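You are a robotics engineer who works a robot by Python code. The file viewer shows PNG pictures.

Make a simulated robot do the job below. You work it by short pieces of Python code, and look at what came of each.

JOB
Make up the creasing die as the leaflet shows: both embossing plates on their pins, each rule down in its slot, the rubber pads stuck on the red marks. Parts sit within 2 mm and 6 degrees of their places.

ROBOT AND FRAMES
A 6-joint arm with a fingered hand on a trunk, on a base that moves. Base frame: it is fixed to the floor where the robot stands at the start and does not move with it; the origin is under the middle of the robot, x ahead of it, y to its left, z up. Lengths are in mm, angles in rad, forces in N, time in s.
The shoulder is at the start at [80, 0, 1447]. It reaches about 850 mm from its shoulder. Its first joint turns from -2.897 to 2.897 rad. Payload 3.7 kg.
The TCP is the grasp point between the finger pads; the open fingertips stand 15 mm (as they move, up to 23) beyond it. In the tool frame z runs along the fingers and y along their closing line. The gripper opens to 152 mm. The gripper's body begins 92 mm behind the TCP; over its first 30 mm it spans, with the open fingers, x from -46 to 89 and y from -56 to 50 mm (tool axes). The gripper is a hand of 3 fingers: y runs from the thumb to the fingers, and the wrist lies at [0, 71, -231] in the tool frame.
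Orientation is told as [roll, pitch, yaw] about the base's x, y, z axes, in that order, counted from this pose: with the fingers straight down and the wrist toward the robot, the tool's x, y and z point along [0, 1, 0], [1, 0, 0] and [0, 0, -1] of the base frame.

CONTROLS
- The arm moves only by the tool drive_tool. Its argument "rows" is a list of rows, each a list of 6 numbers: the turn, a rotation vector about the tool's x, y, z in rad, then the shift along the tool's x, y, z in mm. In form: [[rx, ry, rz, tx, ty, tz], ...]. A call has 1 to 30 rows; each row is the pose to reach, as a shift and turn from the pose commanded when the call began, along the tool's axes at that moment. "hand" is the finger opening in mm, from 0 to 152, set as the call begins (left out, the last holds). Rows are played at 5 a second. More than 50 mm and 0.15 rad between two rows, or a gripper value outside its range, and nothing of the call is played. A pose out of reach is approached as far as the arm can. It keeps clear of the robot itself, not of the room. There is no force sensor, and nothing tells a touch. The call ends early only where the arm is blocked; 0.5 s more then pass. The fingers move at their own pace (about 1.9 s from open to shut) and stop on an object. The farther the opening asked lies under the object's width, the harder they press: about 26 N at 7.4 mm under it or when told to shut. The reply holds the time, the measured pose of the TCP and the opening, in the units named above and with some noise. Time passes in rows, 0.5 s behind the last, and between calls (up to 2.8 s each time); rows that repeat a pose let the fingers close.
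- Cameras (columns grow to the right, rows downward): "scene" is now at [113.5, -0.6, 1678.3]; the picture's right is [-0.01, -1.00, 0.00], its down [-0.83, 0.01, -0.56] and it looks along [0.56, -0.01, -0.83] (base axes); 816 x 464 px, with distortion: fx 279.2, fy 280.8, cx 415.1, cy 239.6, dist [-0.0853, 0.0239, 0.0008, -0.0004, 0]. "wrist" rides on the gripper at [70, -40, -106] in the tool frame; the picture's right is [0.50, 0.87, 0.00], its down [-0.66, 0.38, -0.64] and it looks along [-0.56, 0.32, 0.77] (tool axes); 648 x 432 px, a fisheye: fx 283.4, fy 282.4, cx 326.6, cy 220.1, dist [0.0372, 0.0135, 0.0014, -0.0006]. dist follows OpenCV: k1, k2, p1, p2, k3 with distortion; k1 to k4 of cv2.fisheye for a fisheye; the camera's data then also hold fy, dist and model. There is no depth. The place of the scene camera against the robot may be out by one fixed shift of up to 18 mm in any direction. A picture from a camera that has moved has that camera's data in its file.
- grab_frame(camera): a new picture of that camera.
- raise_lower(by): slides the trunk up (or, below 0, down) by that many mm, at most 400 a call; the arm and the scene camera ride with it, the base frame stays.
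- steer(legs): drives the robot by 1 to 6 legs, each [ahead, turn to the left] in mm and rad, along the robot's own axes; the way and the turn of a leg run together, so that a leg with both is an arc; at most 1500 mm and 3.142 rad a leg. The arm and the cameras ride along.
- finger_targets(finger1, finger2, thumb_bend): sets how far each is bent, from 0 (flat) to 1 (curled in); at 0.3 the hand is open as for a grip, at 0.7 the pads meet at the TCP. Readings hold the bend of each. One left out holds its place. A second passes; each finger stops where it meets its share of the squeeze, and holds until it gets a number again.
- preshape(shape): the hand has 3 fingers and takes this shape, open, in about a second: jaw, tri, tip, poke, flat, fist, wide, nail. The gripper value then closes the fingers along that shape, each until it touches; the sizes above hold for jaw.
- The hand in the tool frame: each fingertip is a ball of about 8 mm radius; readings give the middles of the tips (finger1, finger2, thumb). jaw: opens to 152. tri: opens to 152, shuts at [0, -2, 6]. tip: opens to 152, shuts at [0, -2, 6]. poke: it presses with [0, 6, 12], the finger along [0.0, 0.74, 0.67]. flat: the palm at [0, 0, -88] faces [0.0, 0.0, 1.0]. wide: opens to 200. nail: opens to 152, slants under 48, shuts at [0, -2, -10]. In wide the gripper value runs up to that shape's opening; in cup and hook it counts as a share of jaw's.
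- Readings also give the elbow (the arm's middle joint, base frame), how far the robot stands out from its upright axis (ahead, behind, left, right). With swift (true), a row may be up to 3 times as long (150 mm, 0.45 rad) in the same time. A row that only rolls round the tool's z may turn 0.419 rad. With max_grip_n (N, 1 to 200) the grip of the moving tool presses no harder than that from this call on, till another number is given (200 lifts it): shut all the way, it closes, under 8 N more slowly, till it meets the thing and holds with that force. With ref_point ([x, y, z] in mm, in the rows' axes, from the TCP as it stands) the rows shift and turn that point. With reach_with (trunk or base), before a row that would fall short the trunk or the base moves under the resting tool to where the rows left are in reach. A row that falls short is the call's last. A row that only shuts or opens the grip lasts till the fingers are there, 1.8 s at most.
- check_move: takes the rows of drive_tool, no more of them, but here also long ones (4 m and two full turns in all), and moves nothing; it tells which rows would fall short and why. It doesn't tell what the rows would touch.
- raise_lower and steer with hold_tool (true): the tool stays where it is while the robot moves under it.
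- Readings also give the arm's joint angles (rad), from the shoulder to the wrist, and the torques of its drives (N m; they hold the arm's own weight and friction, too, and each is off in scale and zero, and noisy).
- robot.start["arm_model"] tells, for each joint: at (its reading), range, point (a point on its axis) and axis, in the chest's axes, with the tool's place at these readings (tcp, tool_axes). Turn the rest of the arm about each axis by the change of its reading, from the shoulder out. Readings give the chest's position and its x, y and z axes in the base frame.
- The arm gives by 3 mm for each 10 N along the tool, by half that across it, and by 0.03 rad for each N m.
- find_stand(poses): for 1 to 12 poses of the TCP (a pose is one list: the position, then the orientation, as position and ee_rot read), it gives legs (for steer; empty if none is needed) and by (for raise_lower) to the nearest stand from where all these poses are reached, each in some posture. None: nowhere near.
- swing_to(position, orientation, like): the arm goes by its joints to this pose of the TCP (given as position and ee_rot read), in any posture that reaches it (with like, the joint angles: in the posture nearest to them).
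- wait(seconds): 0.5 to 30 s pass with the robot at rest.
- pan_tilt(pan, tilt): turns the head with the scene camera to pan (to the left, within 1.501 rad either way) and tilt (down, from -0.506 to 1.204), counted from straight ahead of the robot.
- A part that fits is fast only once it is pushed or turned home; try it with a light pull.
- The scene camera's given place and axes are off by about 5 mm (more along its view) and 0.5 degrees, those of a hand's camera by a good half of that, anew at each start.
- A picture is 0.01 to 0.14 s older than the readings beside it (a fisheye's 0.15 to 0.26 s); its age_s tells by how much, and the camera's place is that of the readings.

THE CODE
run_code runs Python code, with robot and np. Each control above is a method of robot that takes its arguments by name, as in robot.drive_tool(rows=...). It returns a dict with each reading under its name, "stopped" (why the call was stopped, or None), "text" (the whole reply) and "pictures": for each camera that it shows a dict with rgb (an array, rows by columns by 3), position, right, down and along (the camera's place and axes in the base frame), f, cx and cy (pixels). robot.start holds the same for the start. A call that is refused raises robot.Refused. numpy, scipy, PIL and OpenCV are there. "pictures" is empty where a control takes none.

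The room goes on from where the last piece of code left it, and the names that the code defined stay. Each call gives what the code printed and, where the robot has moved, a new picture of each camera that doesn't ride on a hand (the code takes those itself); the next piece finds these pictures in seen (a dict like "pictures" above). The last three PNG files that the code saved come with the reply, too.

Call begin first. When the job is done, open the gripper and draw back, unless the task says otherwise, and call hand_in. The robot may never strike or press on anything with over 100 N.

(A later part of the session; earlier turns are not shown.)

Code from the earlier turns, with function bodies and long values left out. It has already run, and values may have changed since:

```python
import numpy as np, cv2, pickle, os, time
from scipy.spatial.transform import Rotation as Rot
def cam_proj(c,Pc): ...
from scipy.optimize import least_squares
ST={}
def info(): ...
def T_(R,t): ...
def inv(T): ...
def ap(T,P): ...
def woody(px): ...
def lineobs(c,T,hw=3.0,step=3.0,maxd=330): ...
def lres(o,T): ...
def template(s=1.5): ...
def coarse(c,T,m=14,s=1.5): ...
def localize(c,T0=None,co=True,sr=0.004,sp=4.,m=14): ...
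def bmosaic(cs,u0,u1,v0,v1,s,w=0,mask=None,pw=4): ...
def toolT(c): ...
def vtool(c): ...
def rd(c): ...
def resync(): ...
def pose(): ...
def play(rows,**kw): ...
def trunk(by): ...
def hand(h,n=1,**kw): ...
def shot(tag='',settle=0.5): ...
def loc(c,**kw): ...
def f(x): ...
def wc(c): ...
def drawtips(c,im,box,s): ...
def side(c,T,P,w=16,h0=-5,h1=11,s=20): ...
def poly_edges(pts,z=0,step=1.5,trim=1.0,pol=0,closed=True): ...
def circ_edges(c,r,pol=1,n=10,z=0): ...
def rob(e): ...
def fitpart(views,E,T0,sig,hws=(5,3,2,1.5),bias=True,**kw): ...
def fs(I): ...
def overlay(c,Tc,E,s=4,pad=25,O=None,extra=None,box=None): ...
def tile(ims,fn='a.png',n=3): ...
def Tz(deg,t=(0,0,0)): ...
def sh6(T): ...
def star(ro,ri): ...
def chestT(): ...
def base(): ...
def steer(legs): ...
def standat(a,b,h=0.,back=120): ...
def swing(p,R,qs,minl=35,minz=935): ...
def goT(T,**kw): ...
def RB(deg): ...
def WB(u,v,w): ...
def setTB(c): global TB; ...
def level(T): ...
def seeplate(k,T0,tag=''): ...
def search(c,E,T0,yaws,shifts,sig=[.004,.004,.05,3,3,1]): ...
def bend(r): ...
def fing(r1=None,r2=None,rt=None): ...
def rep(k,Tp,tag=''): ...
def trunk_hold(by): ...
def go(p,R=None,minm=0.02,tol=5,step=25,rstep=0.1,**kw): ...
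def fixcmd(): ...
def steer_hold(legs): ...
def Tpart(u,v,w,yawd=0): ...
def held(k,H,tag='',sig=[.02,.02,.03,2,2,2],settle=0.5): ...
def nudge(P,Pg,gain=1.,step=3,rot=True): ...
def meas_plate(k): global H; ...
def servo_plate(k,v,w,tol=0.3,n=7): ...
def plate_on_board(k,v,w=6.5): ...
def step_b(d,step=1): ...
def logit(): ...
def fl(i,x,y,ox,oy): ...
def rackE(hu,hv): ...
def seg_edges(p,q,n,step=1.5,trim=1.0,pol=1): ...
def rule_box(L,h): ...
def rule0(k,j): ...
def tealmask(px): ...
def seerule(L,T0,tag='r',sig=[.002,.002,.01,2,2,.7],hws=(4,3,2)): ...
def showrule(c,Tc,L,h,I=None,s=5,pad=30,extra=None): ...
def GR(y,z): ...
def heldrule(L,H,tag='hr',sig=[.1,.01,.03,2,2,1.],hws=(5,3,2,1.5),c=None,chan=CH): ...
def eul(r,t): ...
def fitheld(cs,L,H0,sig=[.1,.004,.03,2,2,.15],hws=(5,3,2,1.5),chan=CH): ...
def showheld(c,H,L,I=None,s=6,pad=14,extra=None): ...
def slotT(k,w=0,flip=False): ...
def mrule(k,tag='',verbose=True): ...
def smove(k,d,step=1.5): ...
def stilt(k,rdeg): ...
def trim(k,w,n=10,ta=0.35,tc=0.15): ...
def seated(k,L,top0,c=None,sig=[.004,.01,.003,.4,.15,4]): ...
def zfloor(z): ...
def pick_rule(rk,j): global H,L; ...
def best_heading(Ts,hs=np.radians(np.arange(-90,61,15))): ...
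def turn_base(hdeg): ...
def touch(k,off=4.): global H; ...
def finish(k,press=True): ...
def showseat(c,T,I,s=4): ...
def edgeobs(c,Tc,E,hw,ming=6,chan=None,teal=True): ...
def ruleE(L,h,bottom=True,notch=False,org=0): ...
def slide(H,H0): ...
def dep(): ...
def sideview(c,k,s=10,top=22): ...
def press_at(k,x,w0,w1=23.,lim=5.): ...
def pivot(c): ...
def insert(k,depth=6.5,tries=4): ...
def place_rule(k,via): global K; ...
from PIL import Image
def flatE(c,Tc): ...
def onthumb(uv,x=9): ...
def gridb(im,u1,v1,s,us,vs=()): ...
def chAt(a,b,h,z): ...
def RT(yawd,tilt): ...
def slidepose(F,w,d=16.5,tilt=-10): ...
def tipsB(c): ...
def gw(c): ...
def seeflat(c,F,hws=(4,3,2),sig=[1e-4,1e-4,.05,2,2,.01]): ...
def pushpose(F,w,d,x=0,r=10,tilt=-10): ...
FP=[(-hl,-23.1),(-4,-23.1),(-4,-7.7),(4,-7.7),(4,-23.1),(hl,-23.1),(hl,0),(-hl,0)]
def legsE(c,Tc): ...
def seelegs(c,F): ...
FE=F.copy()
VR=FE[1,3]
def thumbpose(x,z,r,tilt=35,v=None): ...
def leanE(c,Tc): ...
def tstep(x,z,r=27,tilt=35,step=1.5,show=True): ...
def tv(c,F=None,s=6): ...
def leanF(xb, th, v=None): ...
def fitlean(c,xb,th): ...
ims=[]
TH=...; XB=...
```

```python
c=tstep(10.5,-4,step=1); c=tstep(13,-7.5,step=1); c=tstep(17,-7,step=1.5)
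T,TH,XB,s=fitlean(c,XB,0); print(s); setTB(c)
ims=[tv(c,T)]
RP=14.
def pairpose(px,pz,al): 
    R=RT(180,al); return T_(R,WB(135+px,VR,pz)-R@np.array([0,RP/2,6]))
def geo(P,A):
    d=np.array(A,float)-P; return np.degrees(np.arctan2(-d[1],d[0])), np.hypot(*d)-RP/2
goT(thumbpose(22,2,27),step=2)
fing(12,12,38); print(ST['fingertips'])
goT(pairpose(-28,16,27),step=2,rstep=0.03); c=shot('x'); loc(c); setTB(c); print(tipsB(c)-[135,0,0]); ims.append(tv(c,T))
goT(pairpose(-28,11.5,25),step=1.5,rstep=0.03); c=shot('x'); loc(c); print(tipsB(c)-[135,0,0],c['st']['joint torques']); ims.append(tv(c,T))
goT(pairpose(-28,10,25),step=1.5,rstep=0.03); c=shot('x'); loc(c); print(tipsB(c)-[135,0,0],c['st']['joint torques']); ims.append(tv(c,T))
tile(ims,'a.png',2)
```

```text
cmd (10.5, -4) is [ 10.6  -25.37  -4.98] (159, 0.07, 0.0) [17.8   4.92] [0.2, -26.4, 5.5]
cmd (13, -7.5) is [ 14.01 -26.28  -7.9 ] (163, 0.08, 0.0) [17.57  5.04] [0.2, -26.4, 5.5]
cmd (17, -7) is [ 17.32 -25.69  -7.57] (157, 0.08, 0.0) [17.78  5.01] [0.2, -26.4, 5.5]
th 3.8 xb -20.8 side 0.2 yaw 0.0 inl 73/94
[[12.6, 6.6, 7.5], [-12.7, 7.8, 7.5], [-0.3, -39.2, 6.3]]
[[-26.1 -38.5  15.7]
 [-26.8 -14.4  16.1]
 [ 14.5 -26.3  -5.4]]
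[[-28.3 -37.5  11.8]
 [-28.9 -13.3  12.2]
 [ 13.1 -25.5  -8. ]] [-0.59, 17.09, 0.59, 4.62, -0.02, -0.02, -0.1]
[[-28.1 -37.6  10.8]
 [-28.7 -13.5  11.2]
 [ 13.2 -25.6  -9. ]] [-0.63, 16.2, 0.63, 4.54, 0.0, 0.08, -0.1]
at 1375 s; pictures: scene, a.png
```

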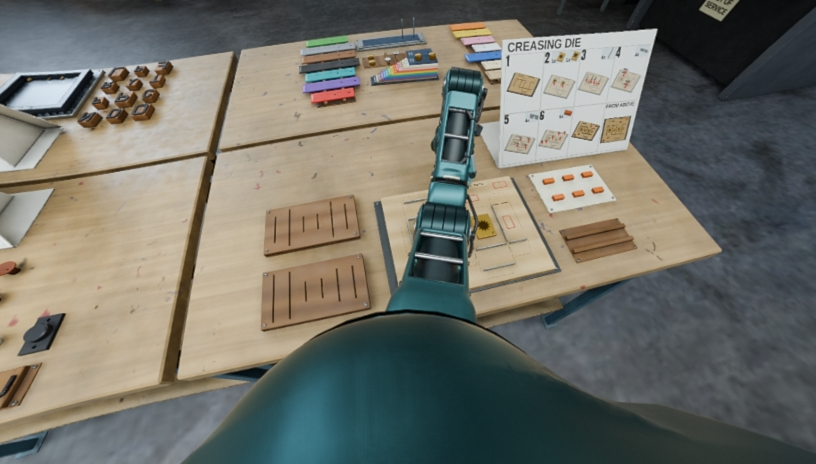

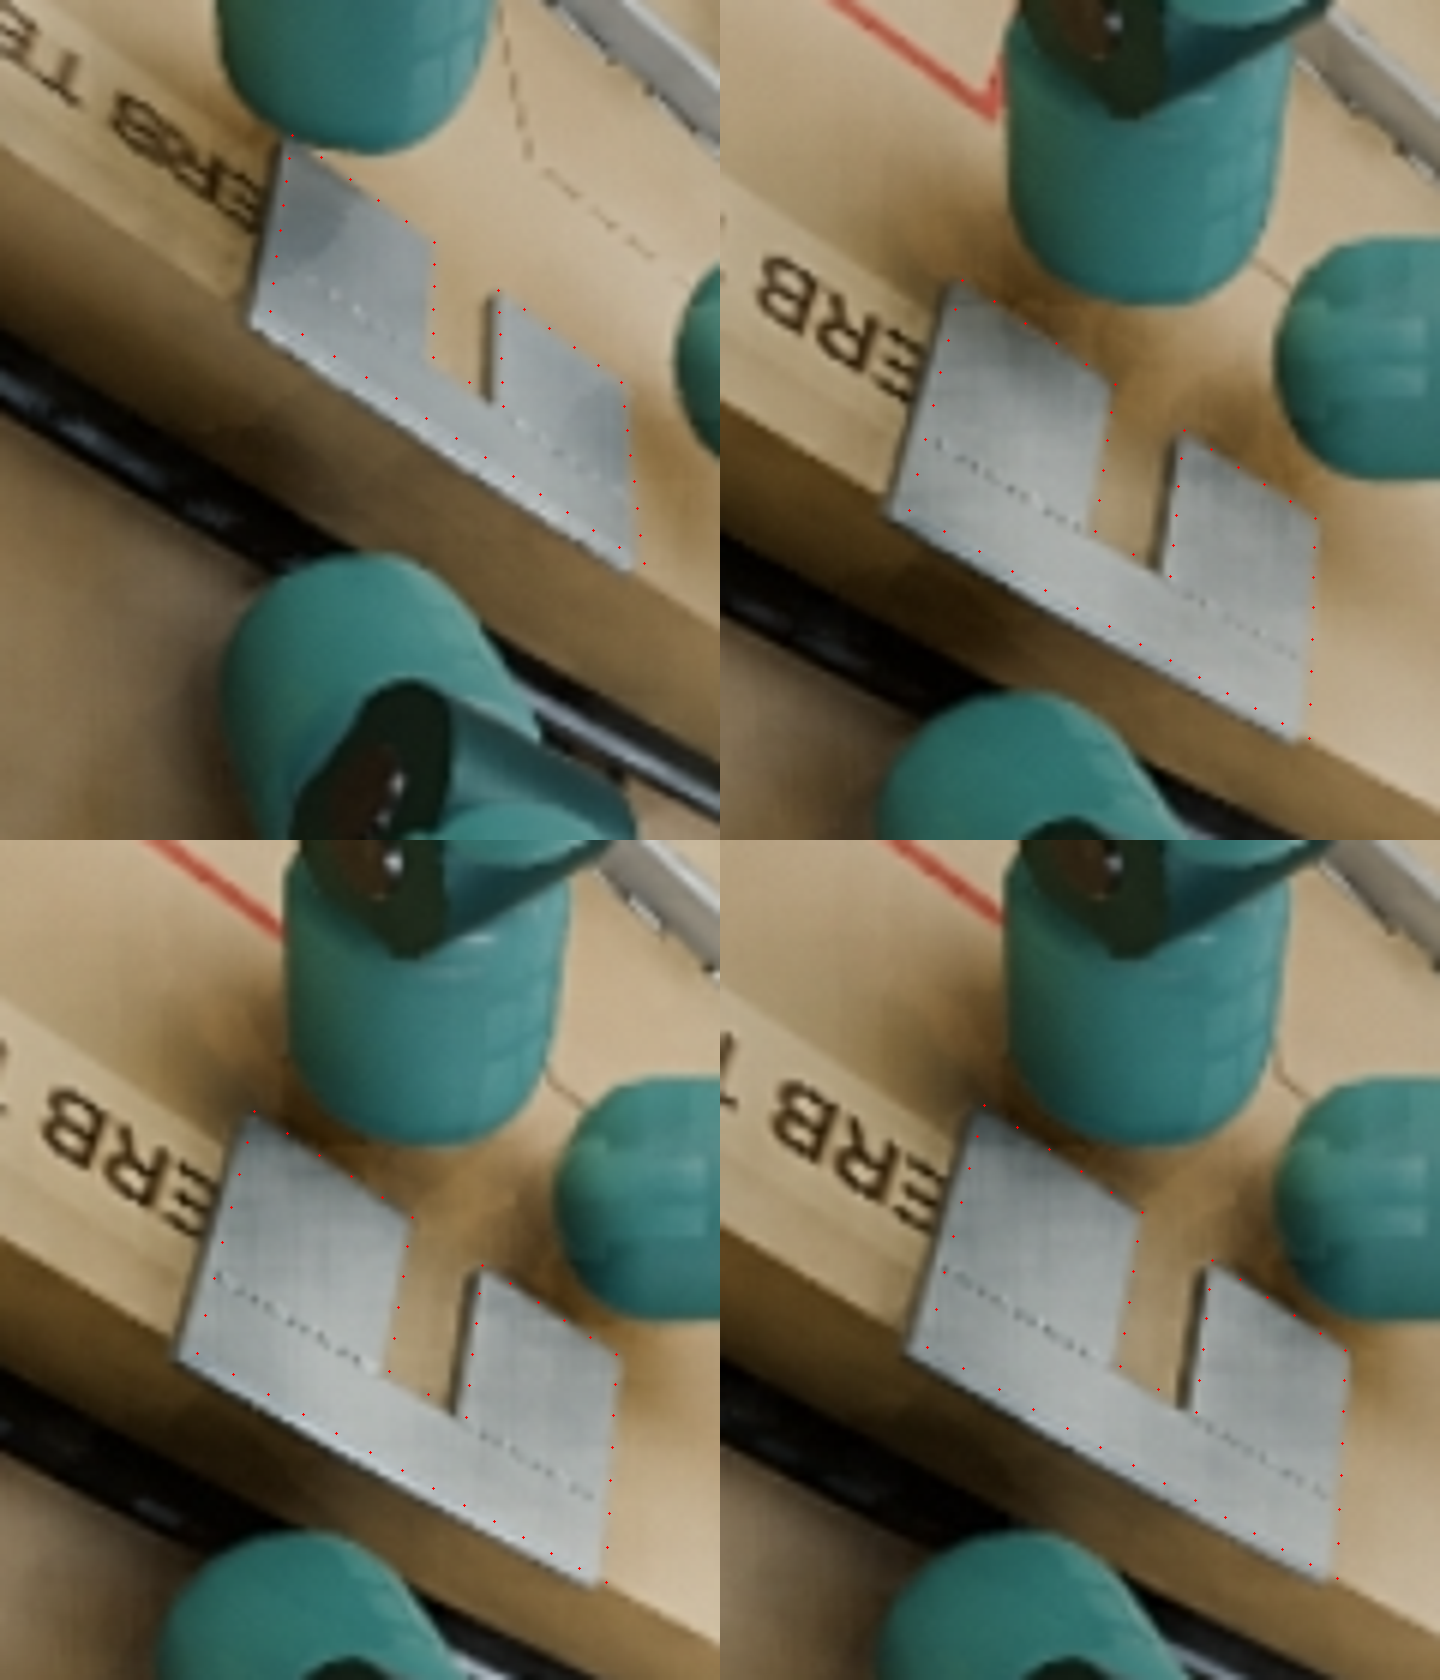

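```python
def xstep(px,pz,al,th=None,step=1.0):
    global TH,XB,LT
    goT(pairpose(px,pz,al),step=step,rstep=0.02); c=shot('x'); loc(c); g=ap(vtool(c),[0,RP/2,6])[0]-[135,0,0]
    LT,TH,XB,s=fitlean(c,XB,TH if th is None else th); tp=tipsB(c)
    print((px,pz,al),'pair',g.round(1),'thumb',(tp[2]-[135,0,0]).round(1),np.array(c['st']['joint torques'])[[1,3]],s,'thumb in rule',ap(inv(LT),tp[2])[0].round(1))
    return c
ims=[]
for px,pz,al in [(-28,10,22),(-28,9,22),(-28,8.2,22)]:
    c=xstep(px,pz,al,0)
ims.append(tv(c,LT))
for px in (-26,-24):
    c=xstep(px,8.6,22,0); ims.append(tv(c,LT))
tile(ims,'a.png',3)
```

```text
(-28, 10, 22) pair [-29.  -25.9  11.3] thumb [ 13.8 -25.8  -6.2] [14.16  3.58] th 5.8 xb -20.5 side 0.7 yaw 0.4 inl 74/96 thumb in rule [-0.7 10.4 -9.3]
(-28, 9, 22) pair [-29.8 -27.3  11.4] thumb [ 12.9 -27.2  -6.2] [13.44  3.34] th 5.9 xb -20.5 side 0.6 yaw 0.3 inl 66/95 thumb in rule [ 0.7  9.5 -9.2]
(-28, 8.2, 22) pair [-29.4 -26.   11.2] thumb [ 13.3 -25.8  -6.4] [13.41  3.62] th 5.6 xb -20.5 side 0.7 yaw 0.4 inl 73/96 thumb in rule [-0.7 10.  -9.2]
(-26, 8.6, 22) pair [-28.4 -25.8  10.4] thumb [ 14.3 -25.7  -7.2] [14.49  3.73] th 4.7 xb -20.8 side 0.5 yaw 0.3 inl 62/85 thumb in rule [-0.6 11.3 -9.6]
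(-24, 8.6, 22) pair [-26.  -26.2  10.7] thumb [ 16.7 -26.1  -6.9] [13.71  3.52] th 1.9 xb -20.6 side -0.0 yaw -1.0 inl 63/80 thumb in rule [-0.6 14.  -7.7]
at 1382 s; pictures: scene
```

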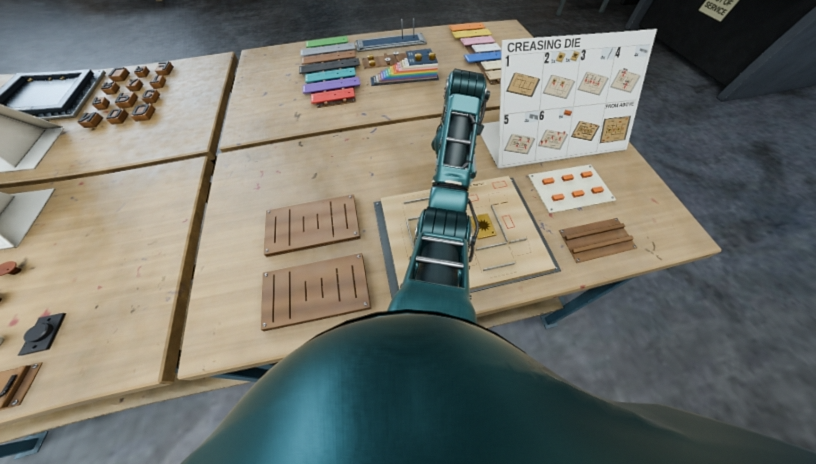

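```python
ims=[tv(c,LT)]
for px in (-22,-20,-18.5):
    c=xstep(px,9.8,21,0); ims.append(tv(c,LT))
tile(ims,'a.png',2)
```

```text
(-22, 9.8, 21) pair [-23.3 -25.1  11.5] thumb [ 19.7 -25.   -5.3] [14.46  3.89] th 4.3 xb -20.0 side 0.4 yaw -1.2 inl 65/83 thumb in rule [-2.3 16.1 -7.9]
(-20, 9.8, 21) pair [-21.8 -26.6  11.2] thumb [ 21.2 -26.6  -5.6] [15.04  4.12] th 2.5 xb -18.6 side 0.1 yaw 0.2 inl 65/79 thumb in rule [ 0.7 16.4 -6.9]
(-18.5, 9.8, 21) pair [-20.4 -25.8  11.1] thumb [ 22.6 -25.7  -5.7] [14.89  4.24] th 1.9 xb -17.2 side 0.1 yaw 2.5 inl 59/79 thumb in rule [ 1.2 16.5 -6.6]
at 1387 s; pictures: scene, a.png
```

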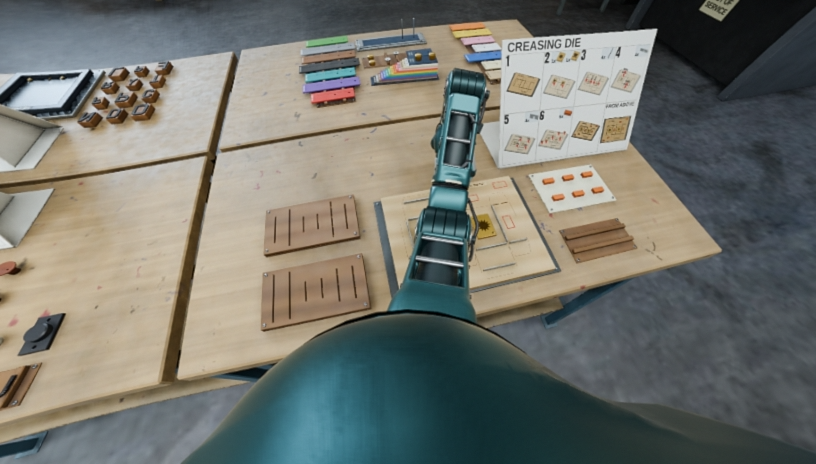

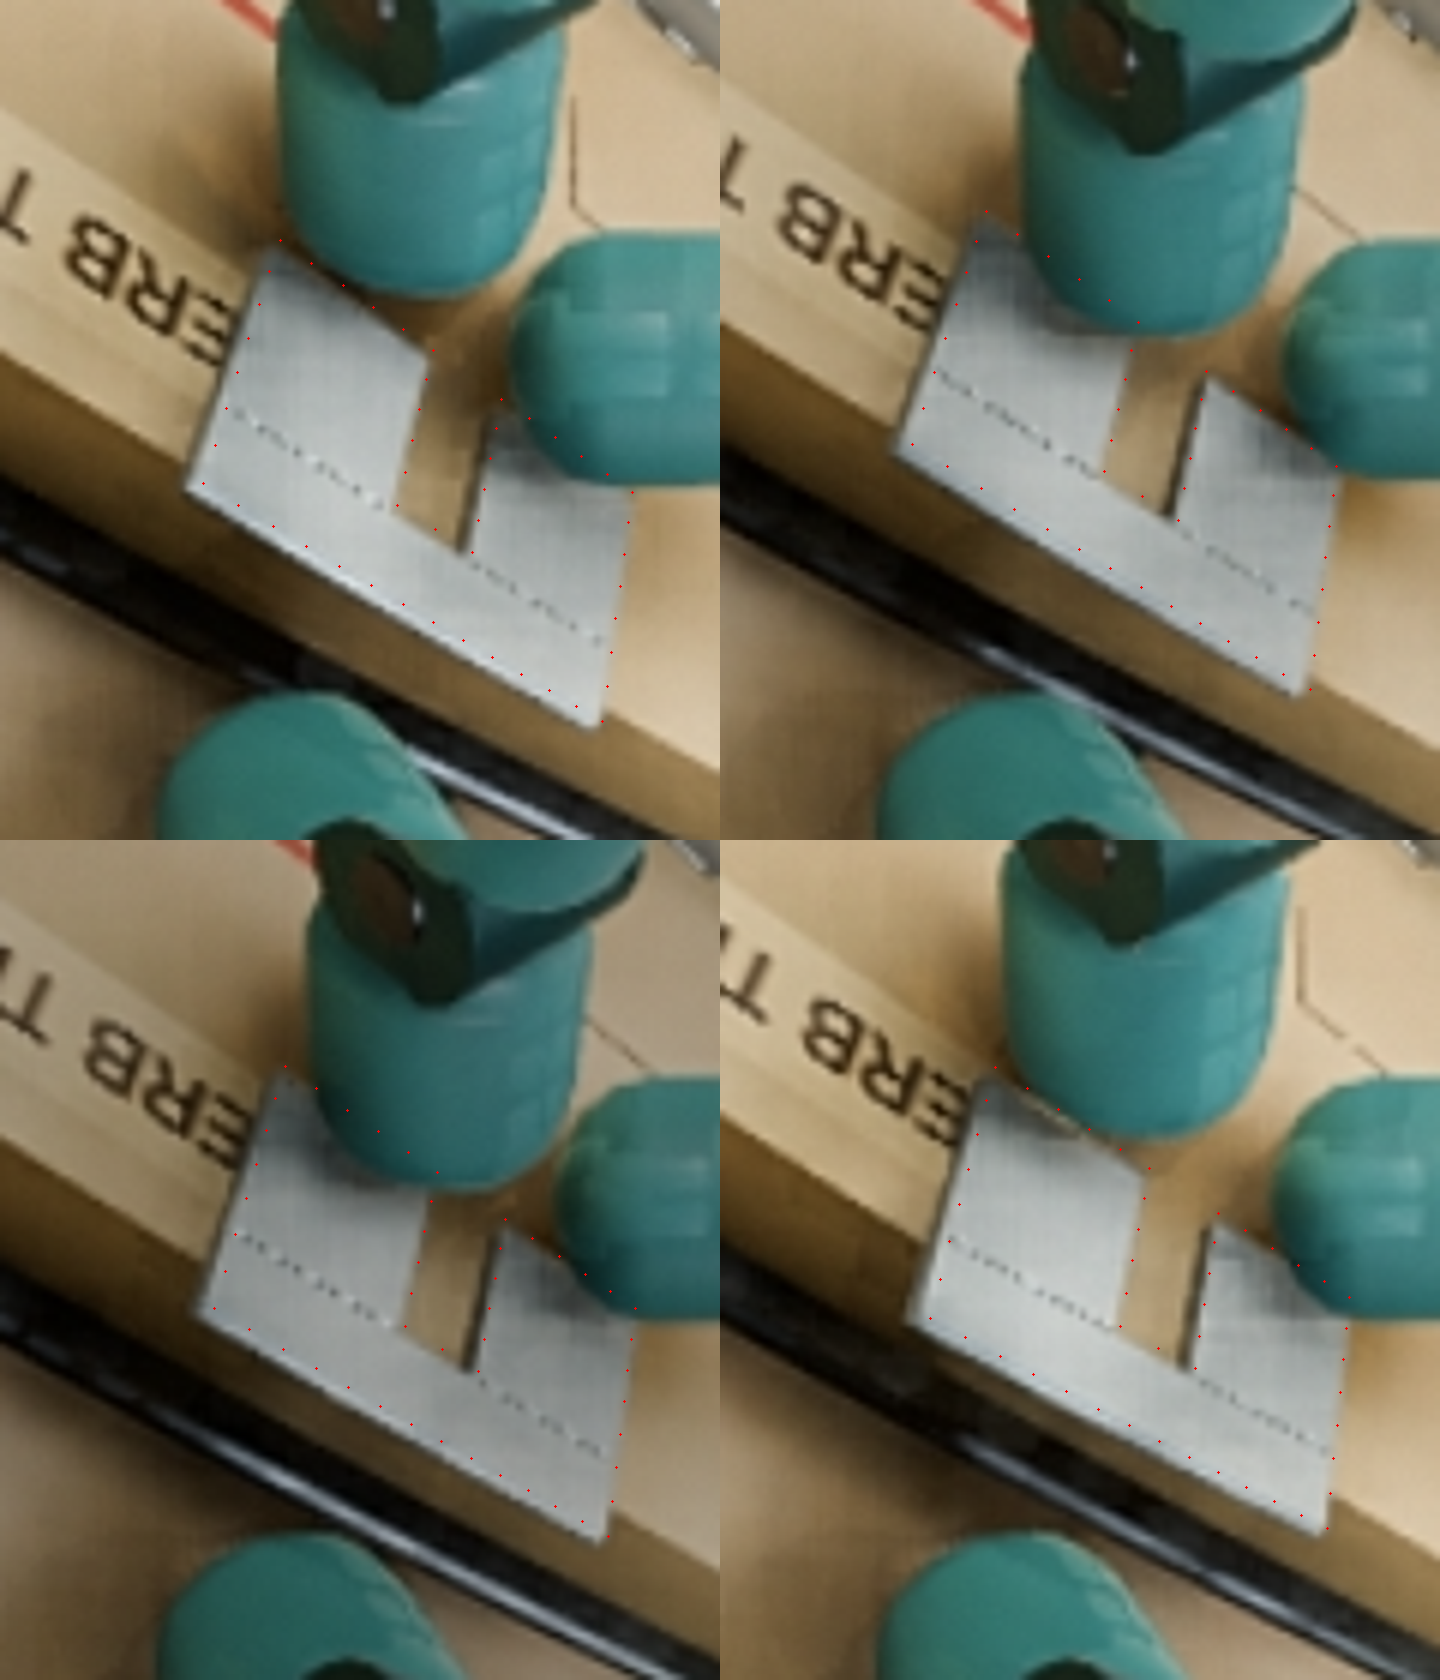

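```python
ims=[]
c=xstep(-17.2,10.2,23,0); fing(rt=32)
c=xstep(-17.2,10.2,29,0); ims.append(tv(c,LT)); print(ST['fingertips'])
fing(rt=28.5); c=xstep(-17.2,10.2,29,2); ims.append(tv(c,LT)); print(ST['fingertips'])
fing(rt=26); c=xstep(-17.2,10.2,29,6); ims.append(tv(c,LT)); print(ST['fingertips'])
c=xstep(-17.2,10.2,23,14); ims.append(tv(c,LT)); print(ST['fingertips'])
tile(ims,'a.png',2)
```

```text
(-17.2, 10.2, 23) pair [-18.2 -25.   10.7] thumb [ 24.2 -24.9  -7.6] [15.83  4.44] th 2.2 xb -14.6 side -1.1 yaw -3.4 inl 63/78 thumb in rule [-2.3 15.3 -8.7]
(-17.2, 10.2, 29) pair [-18.5 -25.6  11. ] thumb [ 16.5 -26.   -7.7] [15.73  4.61] th 3.9 xb -13.3 side -0.7 yaw -1.9 inl 73/92 thumb in rule [-0.3  6.1 -9.3]
[[10.6, 5.7, 4.9], [-15.7, 9.1, 6.7], [0.1, -32.7, 5.5]]
(-17.2, 10.2, 29) pair [-18.7 -23.7  11.7] thumb [ 12.1 -23.4  -6.1] [15.29  4.2 ] th 4.6 xb -14.4 side -0.6 yaw -0.6 inl 58/75 thumb in rule [-2.4  2.8 -7.8]
[[12.1, 7.1, 5.8], [-10.2, 6.0, 6.3], [-0.4, -28.6, 6.7]]
(-17.2, 10.2, 29) pair [-18.3 -24.3  11.3] thumb [ 11.4 -24.6  -6.6] [15.53  4.52] th 4.1 xb -16.7 side -0.8 yaw -0.3 inl 52/72 thumb in rule [-0.8  4.5 -8.2]
[[12.1, 7.1, 5.8], [-13.4, 7.6, 6.6], [0.1, -27.7, 7.3]]
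(-17.2, 10.2, 23) pair [-18.5 -26.   11. ] thumb [ 13.  -26.2  -3.6] [15.41  3.67] th 4.4 xb -17.6 side 0.8 yaw -1.0 inl 53/69 thumb in rule [-1.2  7.2 -5.5]
[[13.7, 7.1, 6.3], [-11.8, 6.5, 7.3], [0.1, -27.7, 7.3]]
at 1398 s; pictures: scene, a.png
```

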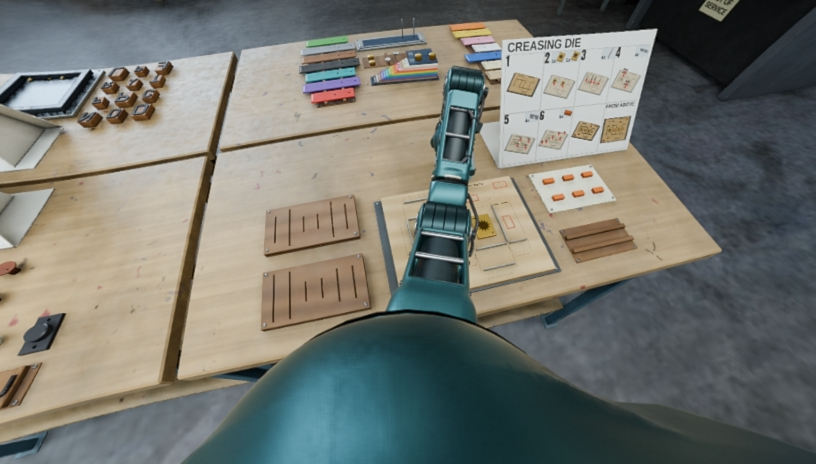

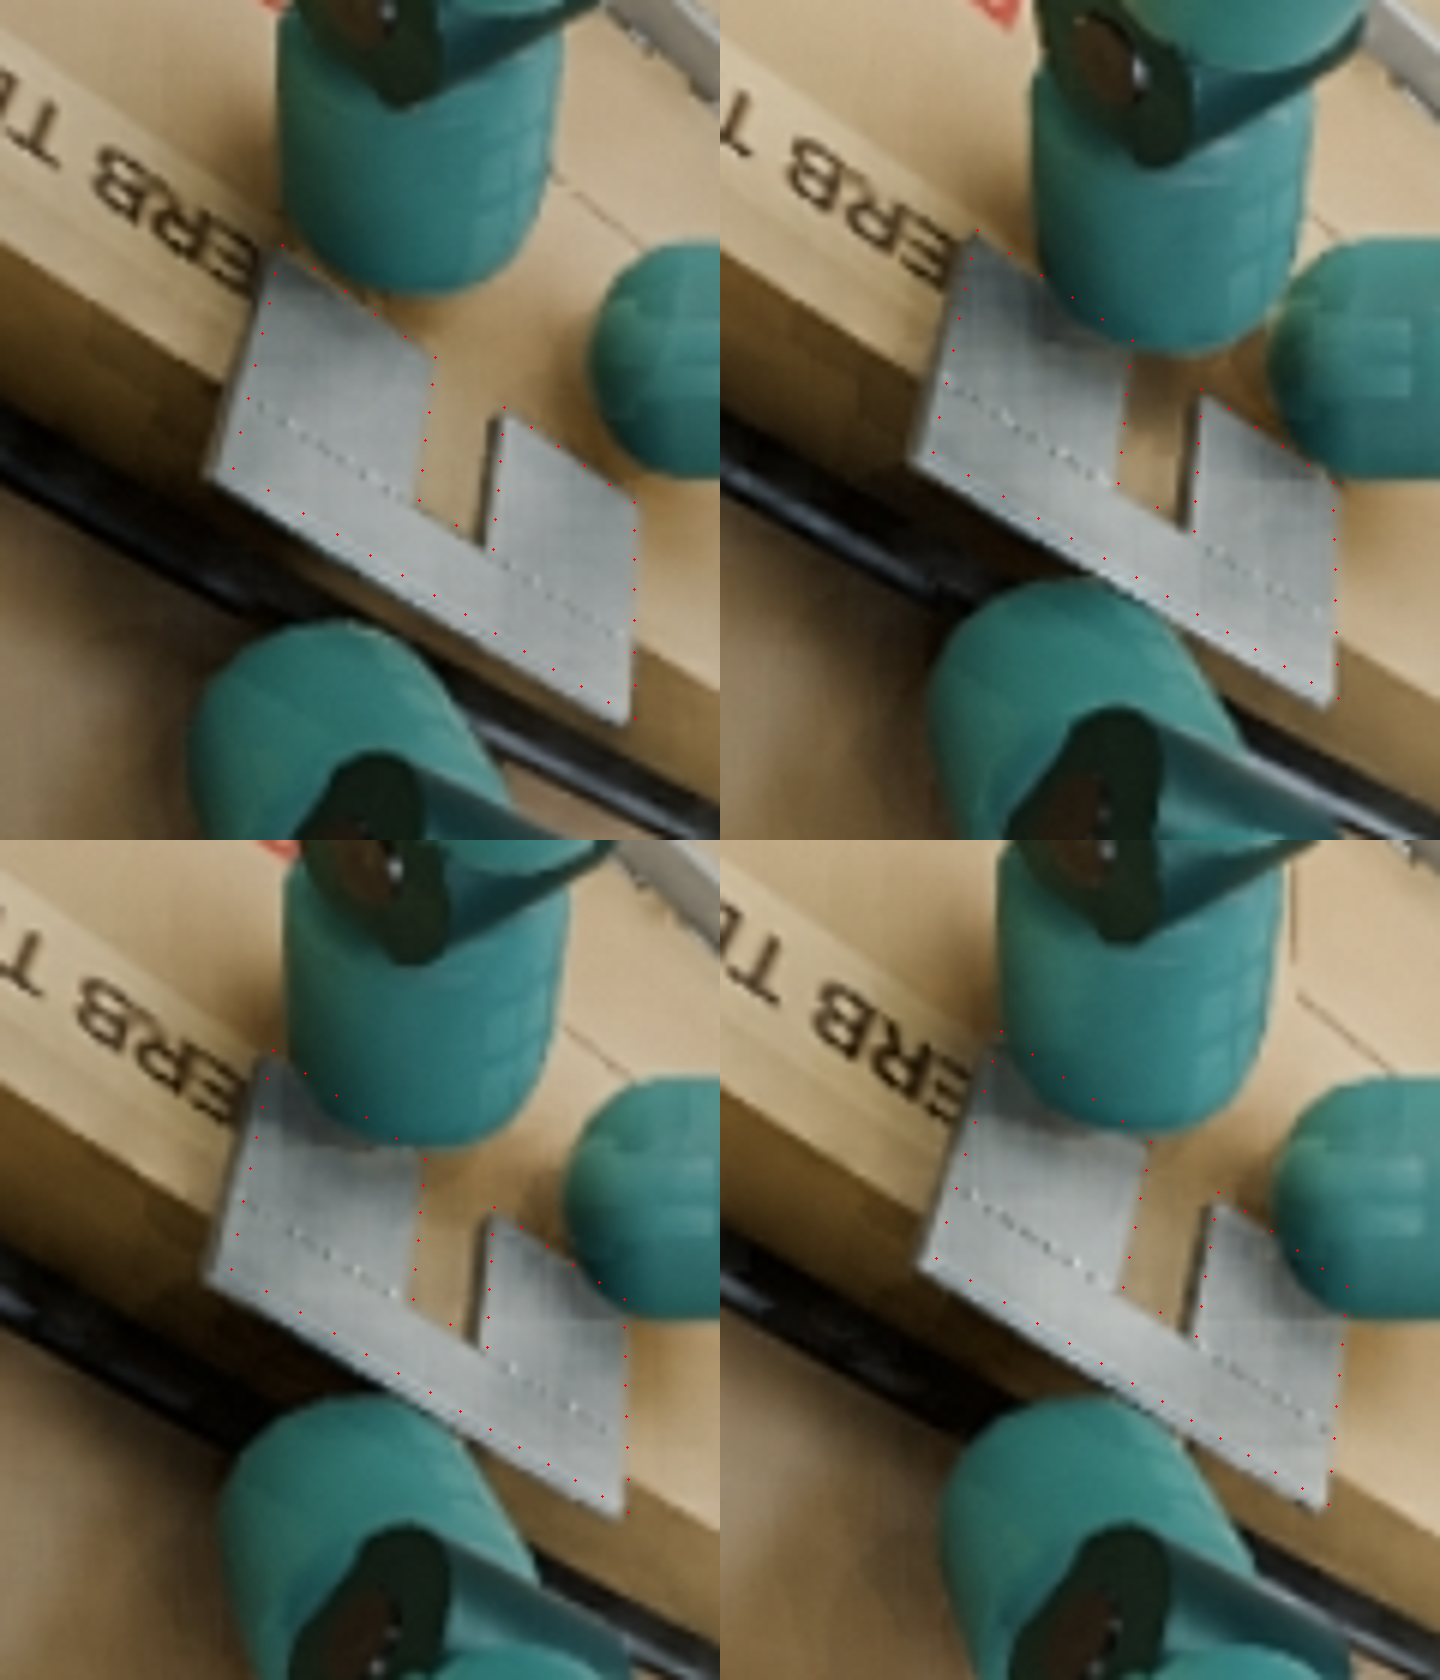

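```python
ims=[]
c=xstep(-17.2,10.0,29,2)
c=xstep(-14.3,10.0,29,2); ims.append(tv(c,LT)); print(ST['fingertips'])
fing(rt=23.5); c=xstep(-14.3,10.0,29,8); ims.append(tv(c,LT)); print(ST['fingertips'])
fing(rt=21); c=xstep(-14.3,10.0,28,12); ims.append(tv(c,LT)); print(ST['fingertips'])
c=xstep(-14.3,10.0,24,18); ims.append(tv(c,LT)); print(ST['fingertips'])
tile(ims,'a.png',2)
```

```text
(-17.2, 10.0, 29) pair [-18.1 -25.9  10.9] thumb [ 11.6 -26.   -7. ] [15.56  4.52] th 3.5 xb -17.4 side 1.1 yaw -0.4 inl 52/72 thumb in rule [-1.3  5.4 -8.4]
(-14.3, 10.0, 29) pair [-16.7 -26.4  11.6] thumb [ 13.  -26.6  -6.4] [15.57  4.3 ] th 3.5 xb -16.6 side 0.8 yaw -1.9 inl 60/74 thumb in rule [-1.2  6.1 -7.8]
[[10.8, 7.6, 5.3], [-12.3, 7.8, 6.2], [0.1, -27.7, 7.3]]
(-14.3, 10.0, 29) pair [-15.4 -26.2  11.1] thumb [ 12.3 -26.2  -4.6] [15.91  3.81] th 5.5 xb -15.2 side 1.3 yaw -1.1 inl 52/69 thumb in rule [-1.7  3.9 -6.8]
[[11.9, 7.1, 6.5], [-11.9, 7.2, 5.7], [0.0, -24.8, 6.3]]
(-14.3, 10.0, 28) pair [-15.1 -25.8  10.7] thumb [ 11.3 -26.   -3.6] [15.9   3.76] th 16.6 xb -14.1 side 1.9 yaw -1.0 inl 49/67 thumb in rule [ -2.4   0.2 -10.3]
[[14.2, 8.3, 6.8], [-11.9, 7.2, 5.7], [0.1, -23.0, 6.2]]
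(-14.3, 10.0, 24) pair [-16.2 -26.1  11.1] thumb [ 11.1 -26.2  -1.3] [15.41  4.19] th 21.2 xb -14.5 side 1.7 yaw -0.8 inl 45/63 thumb in rule [ -2.    0.4 -10.1]
[[11.8, 7.4, 6.9], [-12.9, 6.8, 6.5], [0.1, -23.0, 6.2]]
at 1409 s; pictures: scene, a.png
```

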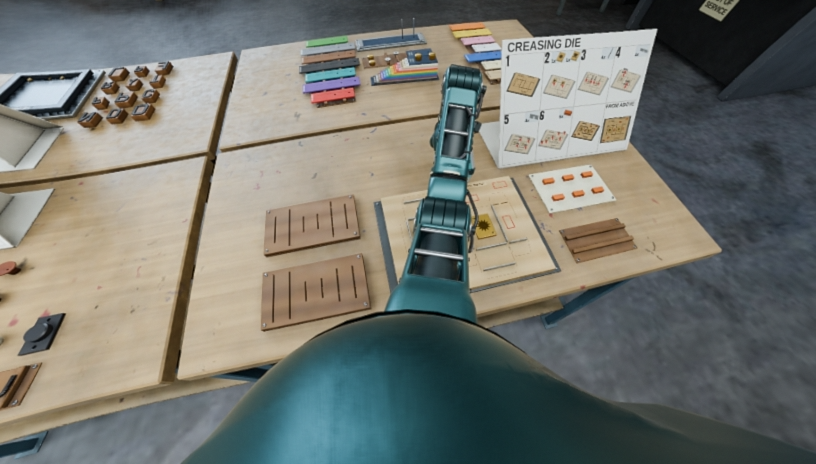

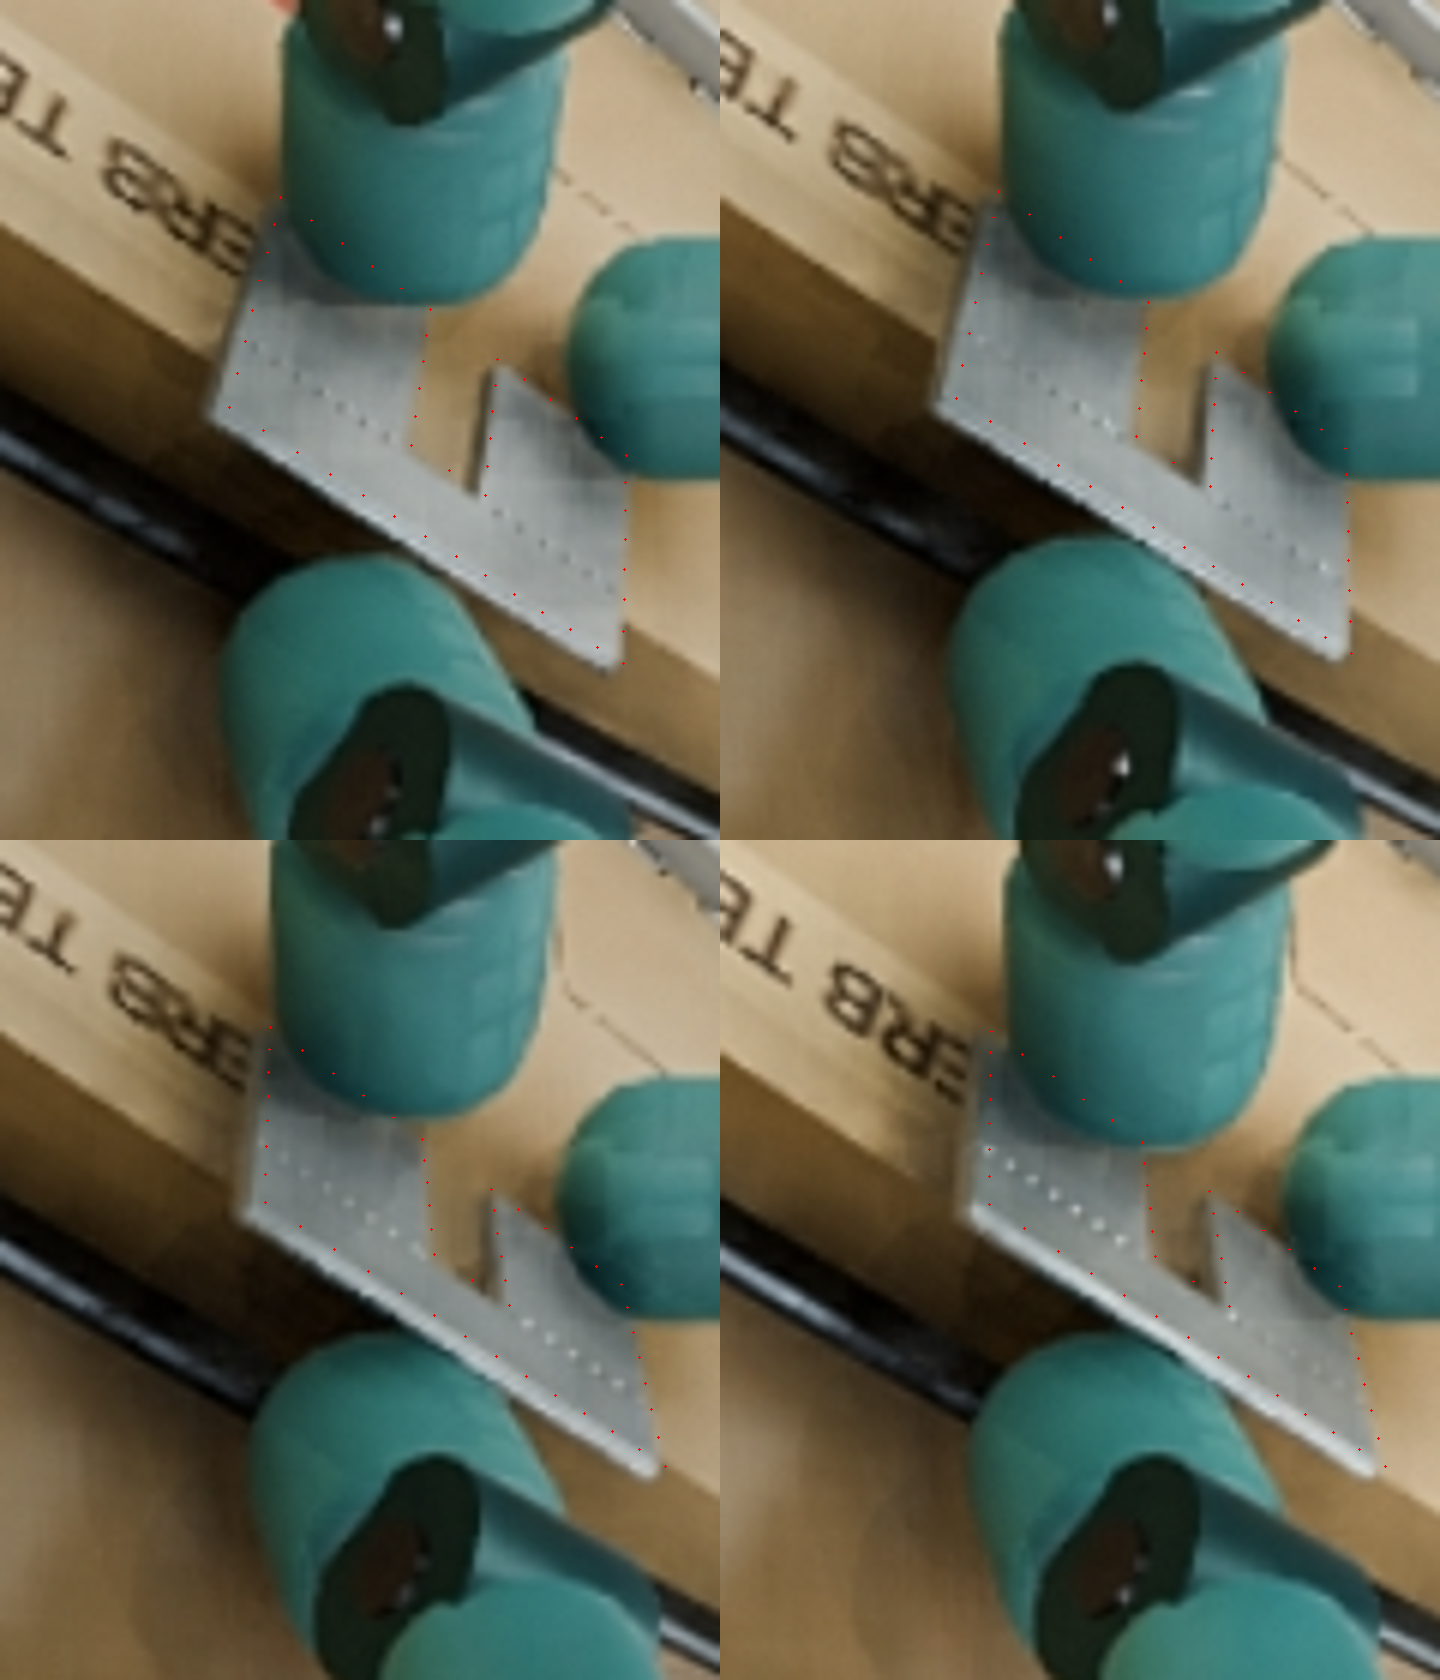

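```python
ims=[]
for al,rt,th in [(19,19,28),(13,17,36),(7,14.5,45)]:
    goT(pairpose(-14.3,10.0,al),step=1,rstep=0.02); fing(rt=rt)
    c=xstep(-14.3,10.0,al,th); ims.append(tv(c,LT)); print(ST['fingertips'])
tile(ims,'a.png',2)
```

```text
(-14.3, 10.0, 19) pair [-15.  -25.   11.4] thumb [ 10.2 -24.3   2.7] [14.74  3.99] th 32.1 xb -12.2 side 2.3 yaw -1.6 inl 47/63 thumb in rule [-4.7 -2.6 -9.2]
[[12.8, 7.2, 6.6], [-12.2, 7.3, 7.3], [-0.8, -19.6, 6.1]]
(-14.3, 10.0, 13) pair [-15.2 -25.5  10.5] thumb [  9.3 -25.7   4.5] [15.    4.44] th 43.1 xb -9.8 side 3.0 yaw 2.2 inl 46/65 thumb in rule [-2.6 -5.7 -9.6]
[[11.5, 7.6, 6.3], [-11.7, 7.4, 6.7], [0.2, -18.2, 6.4]]
(-14.3, 10.0, 7) pair [-15.7 -25.6  10.3] thumb [  6.3 -25.8   7.2] [14.71  4.46] th 51.5 xb -10.1 side 2.8 yaw 1.2 inl 44/63 thumb in rule [-2.7 -6.9 -8.1]
[[11.5, 7.6, 6.3], [-11.7, 7.4, 6.7], [0.1, -15.2, 6.4]]
at 1421 s; pictures: scene, a.png
```

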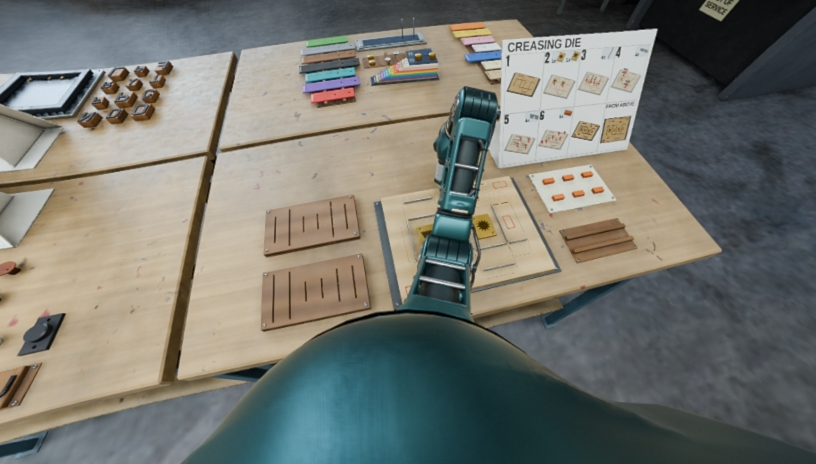

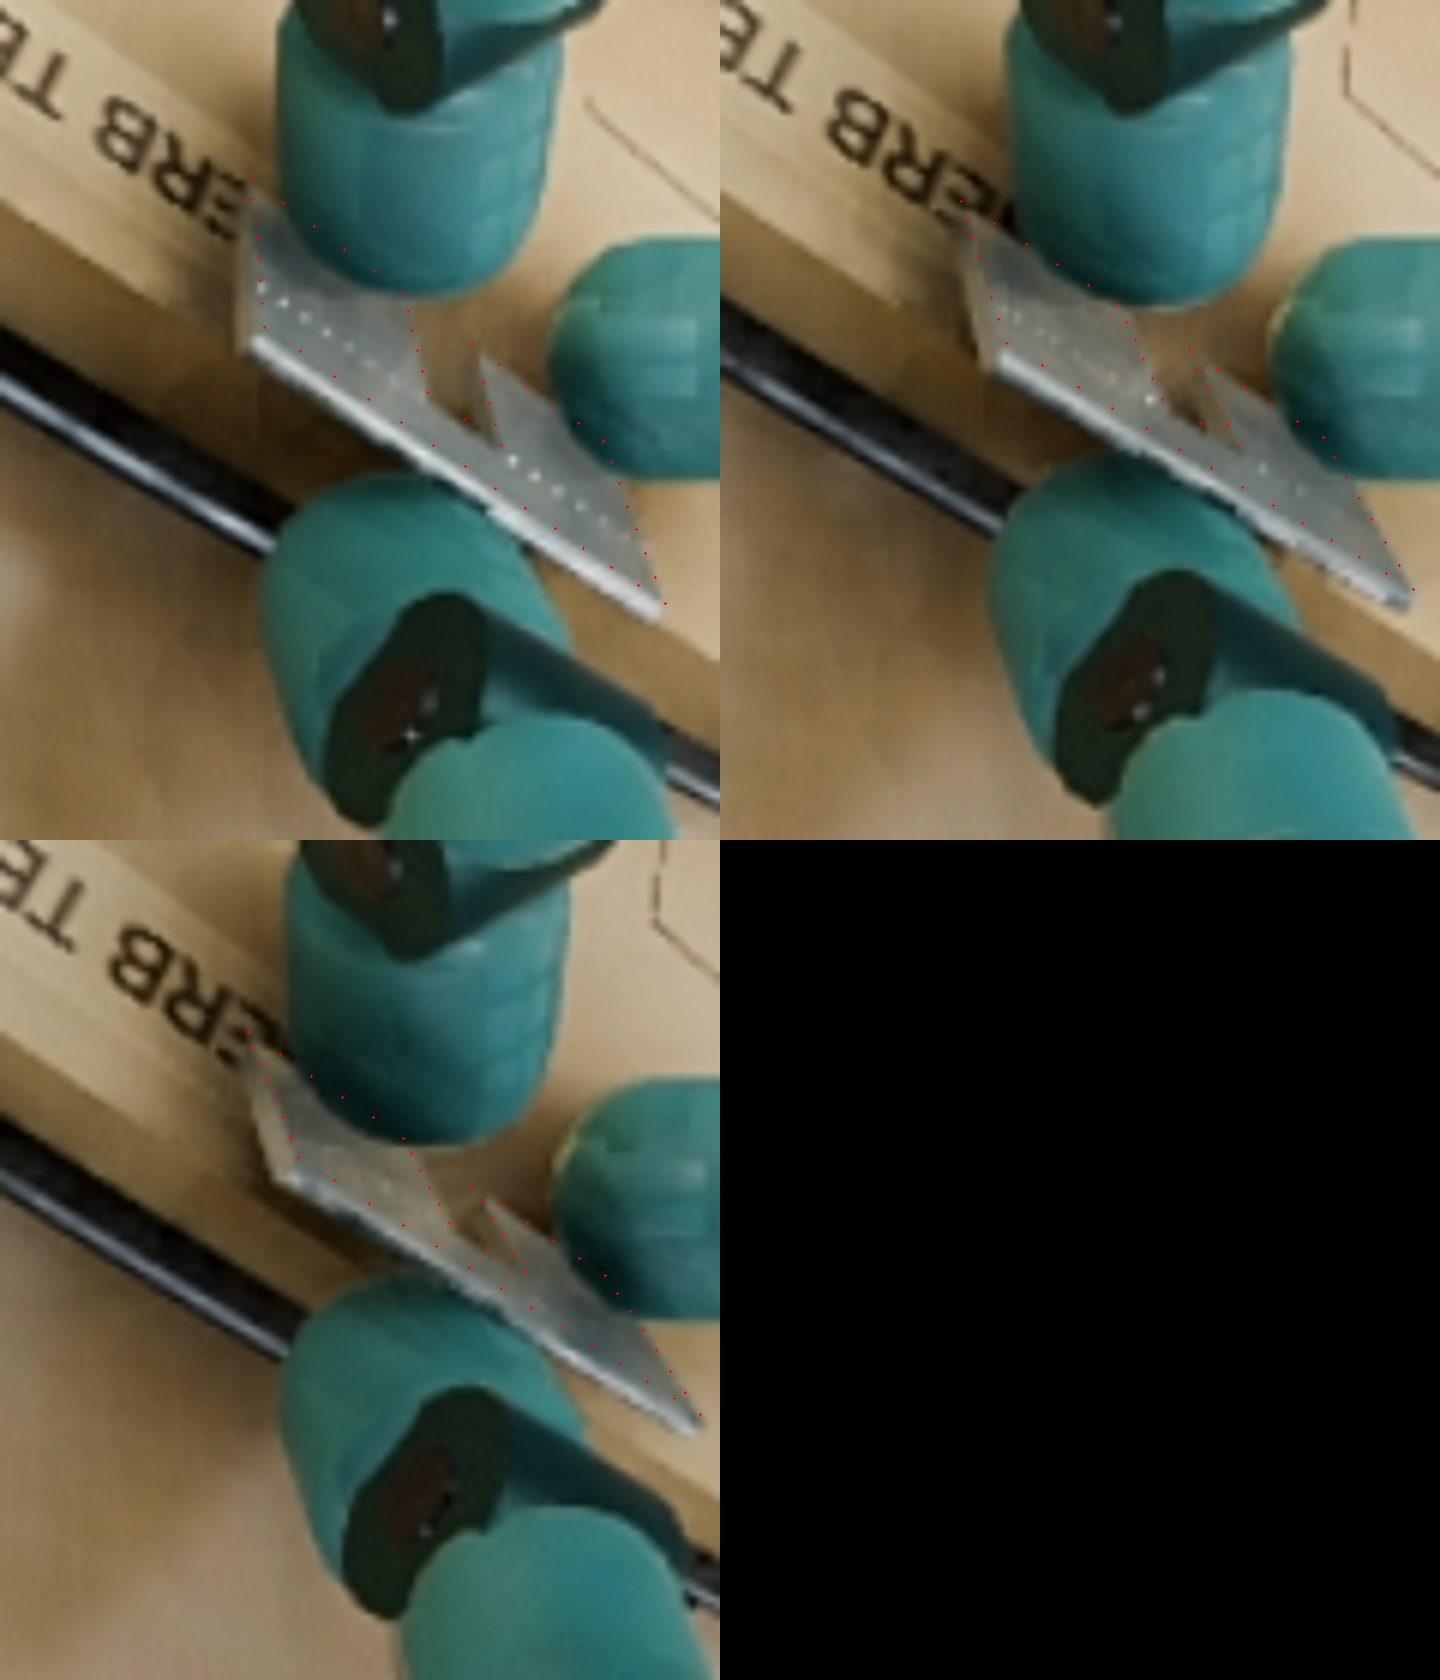

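```python
ims=[]
for px,pz,al,rt,th in [(-15.3,10.2,1,12.5,62),(-16.3,11.2,0,10.7,72)]:
    goT(pairpose(px,pz,al),step=1,rstep=0.02); fing(rt=rt)
    c=xstep(px,pz,al,th); ims.append(tv(c,LT)); print(ST['fingertips'])
tile(ims,'a.png',2); info()
```

```text
(-15.3, 10.2, 1) pair [-16.3 -25.7   9.5] thumb [  4.9 -26.2   8.9] [14.45  4.57] th 61.3 xb -9.8 side 3.0 yaw 0.4 inl 57/64 thumb in rule [-2.7 -7.9 -8.4]
[[11.7, 7.1, 6.3], [-11.7, 7.4, 6.7], [0.5, -14.2, 6.2]]
(-16.3, 11.2, 0) pair [-18.  -25.3  10.7] thumb [  0.8 -24.9  11.2] [14.22  4.52] th 71.9 xb -10.4 side -0.2 yaw 1.5 inl 47/62 thumb in rule [-0.7 -8.6 -7.1]
[[11.7, 7.1, 6.3], [-11.7, 7.4, 6.7], [-0.4, -11.8, 5.5]]
tcp [719.2 238.4 916.1] rp [0.    0.001] yawT 179.7 q [ 0.45  0.63  0.    1.74  0.3  -1.72  2.81] grip 7.3 t 1426.9
at 1427 s; pictures: scene, a.png
```

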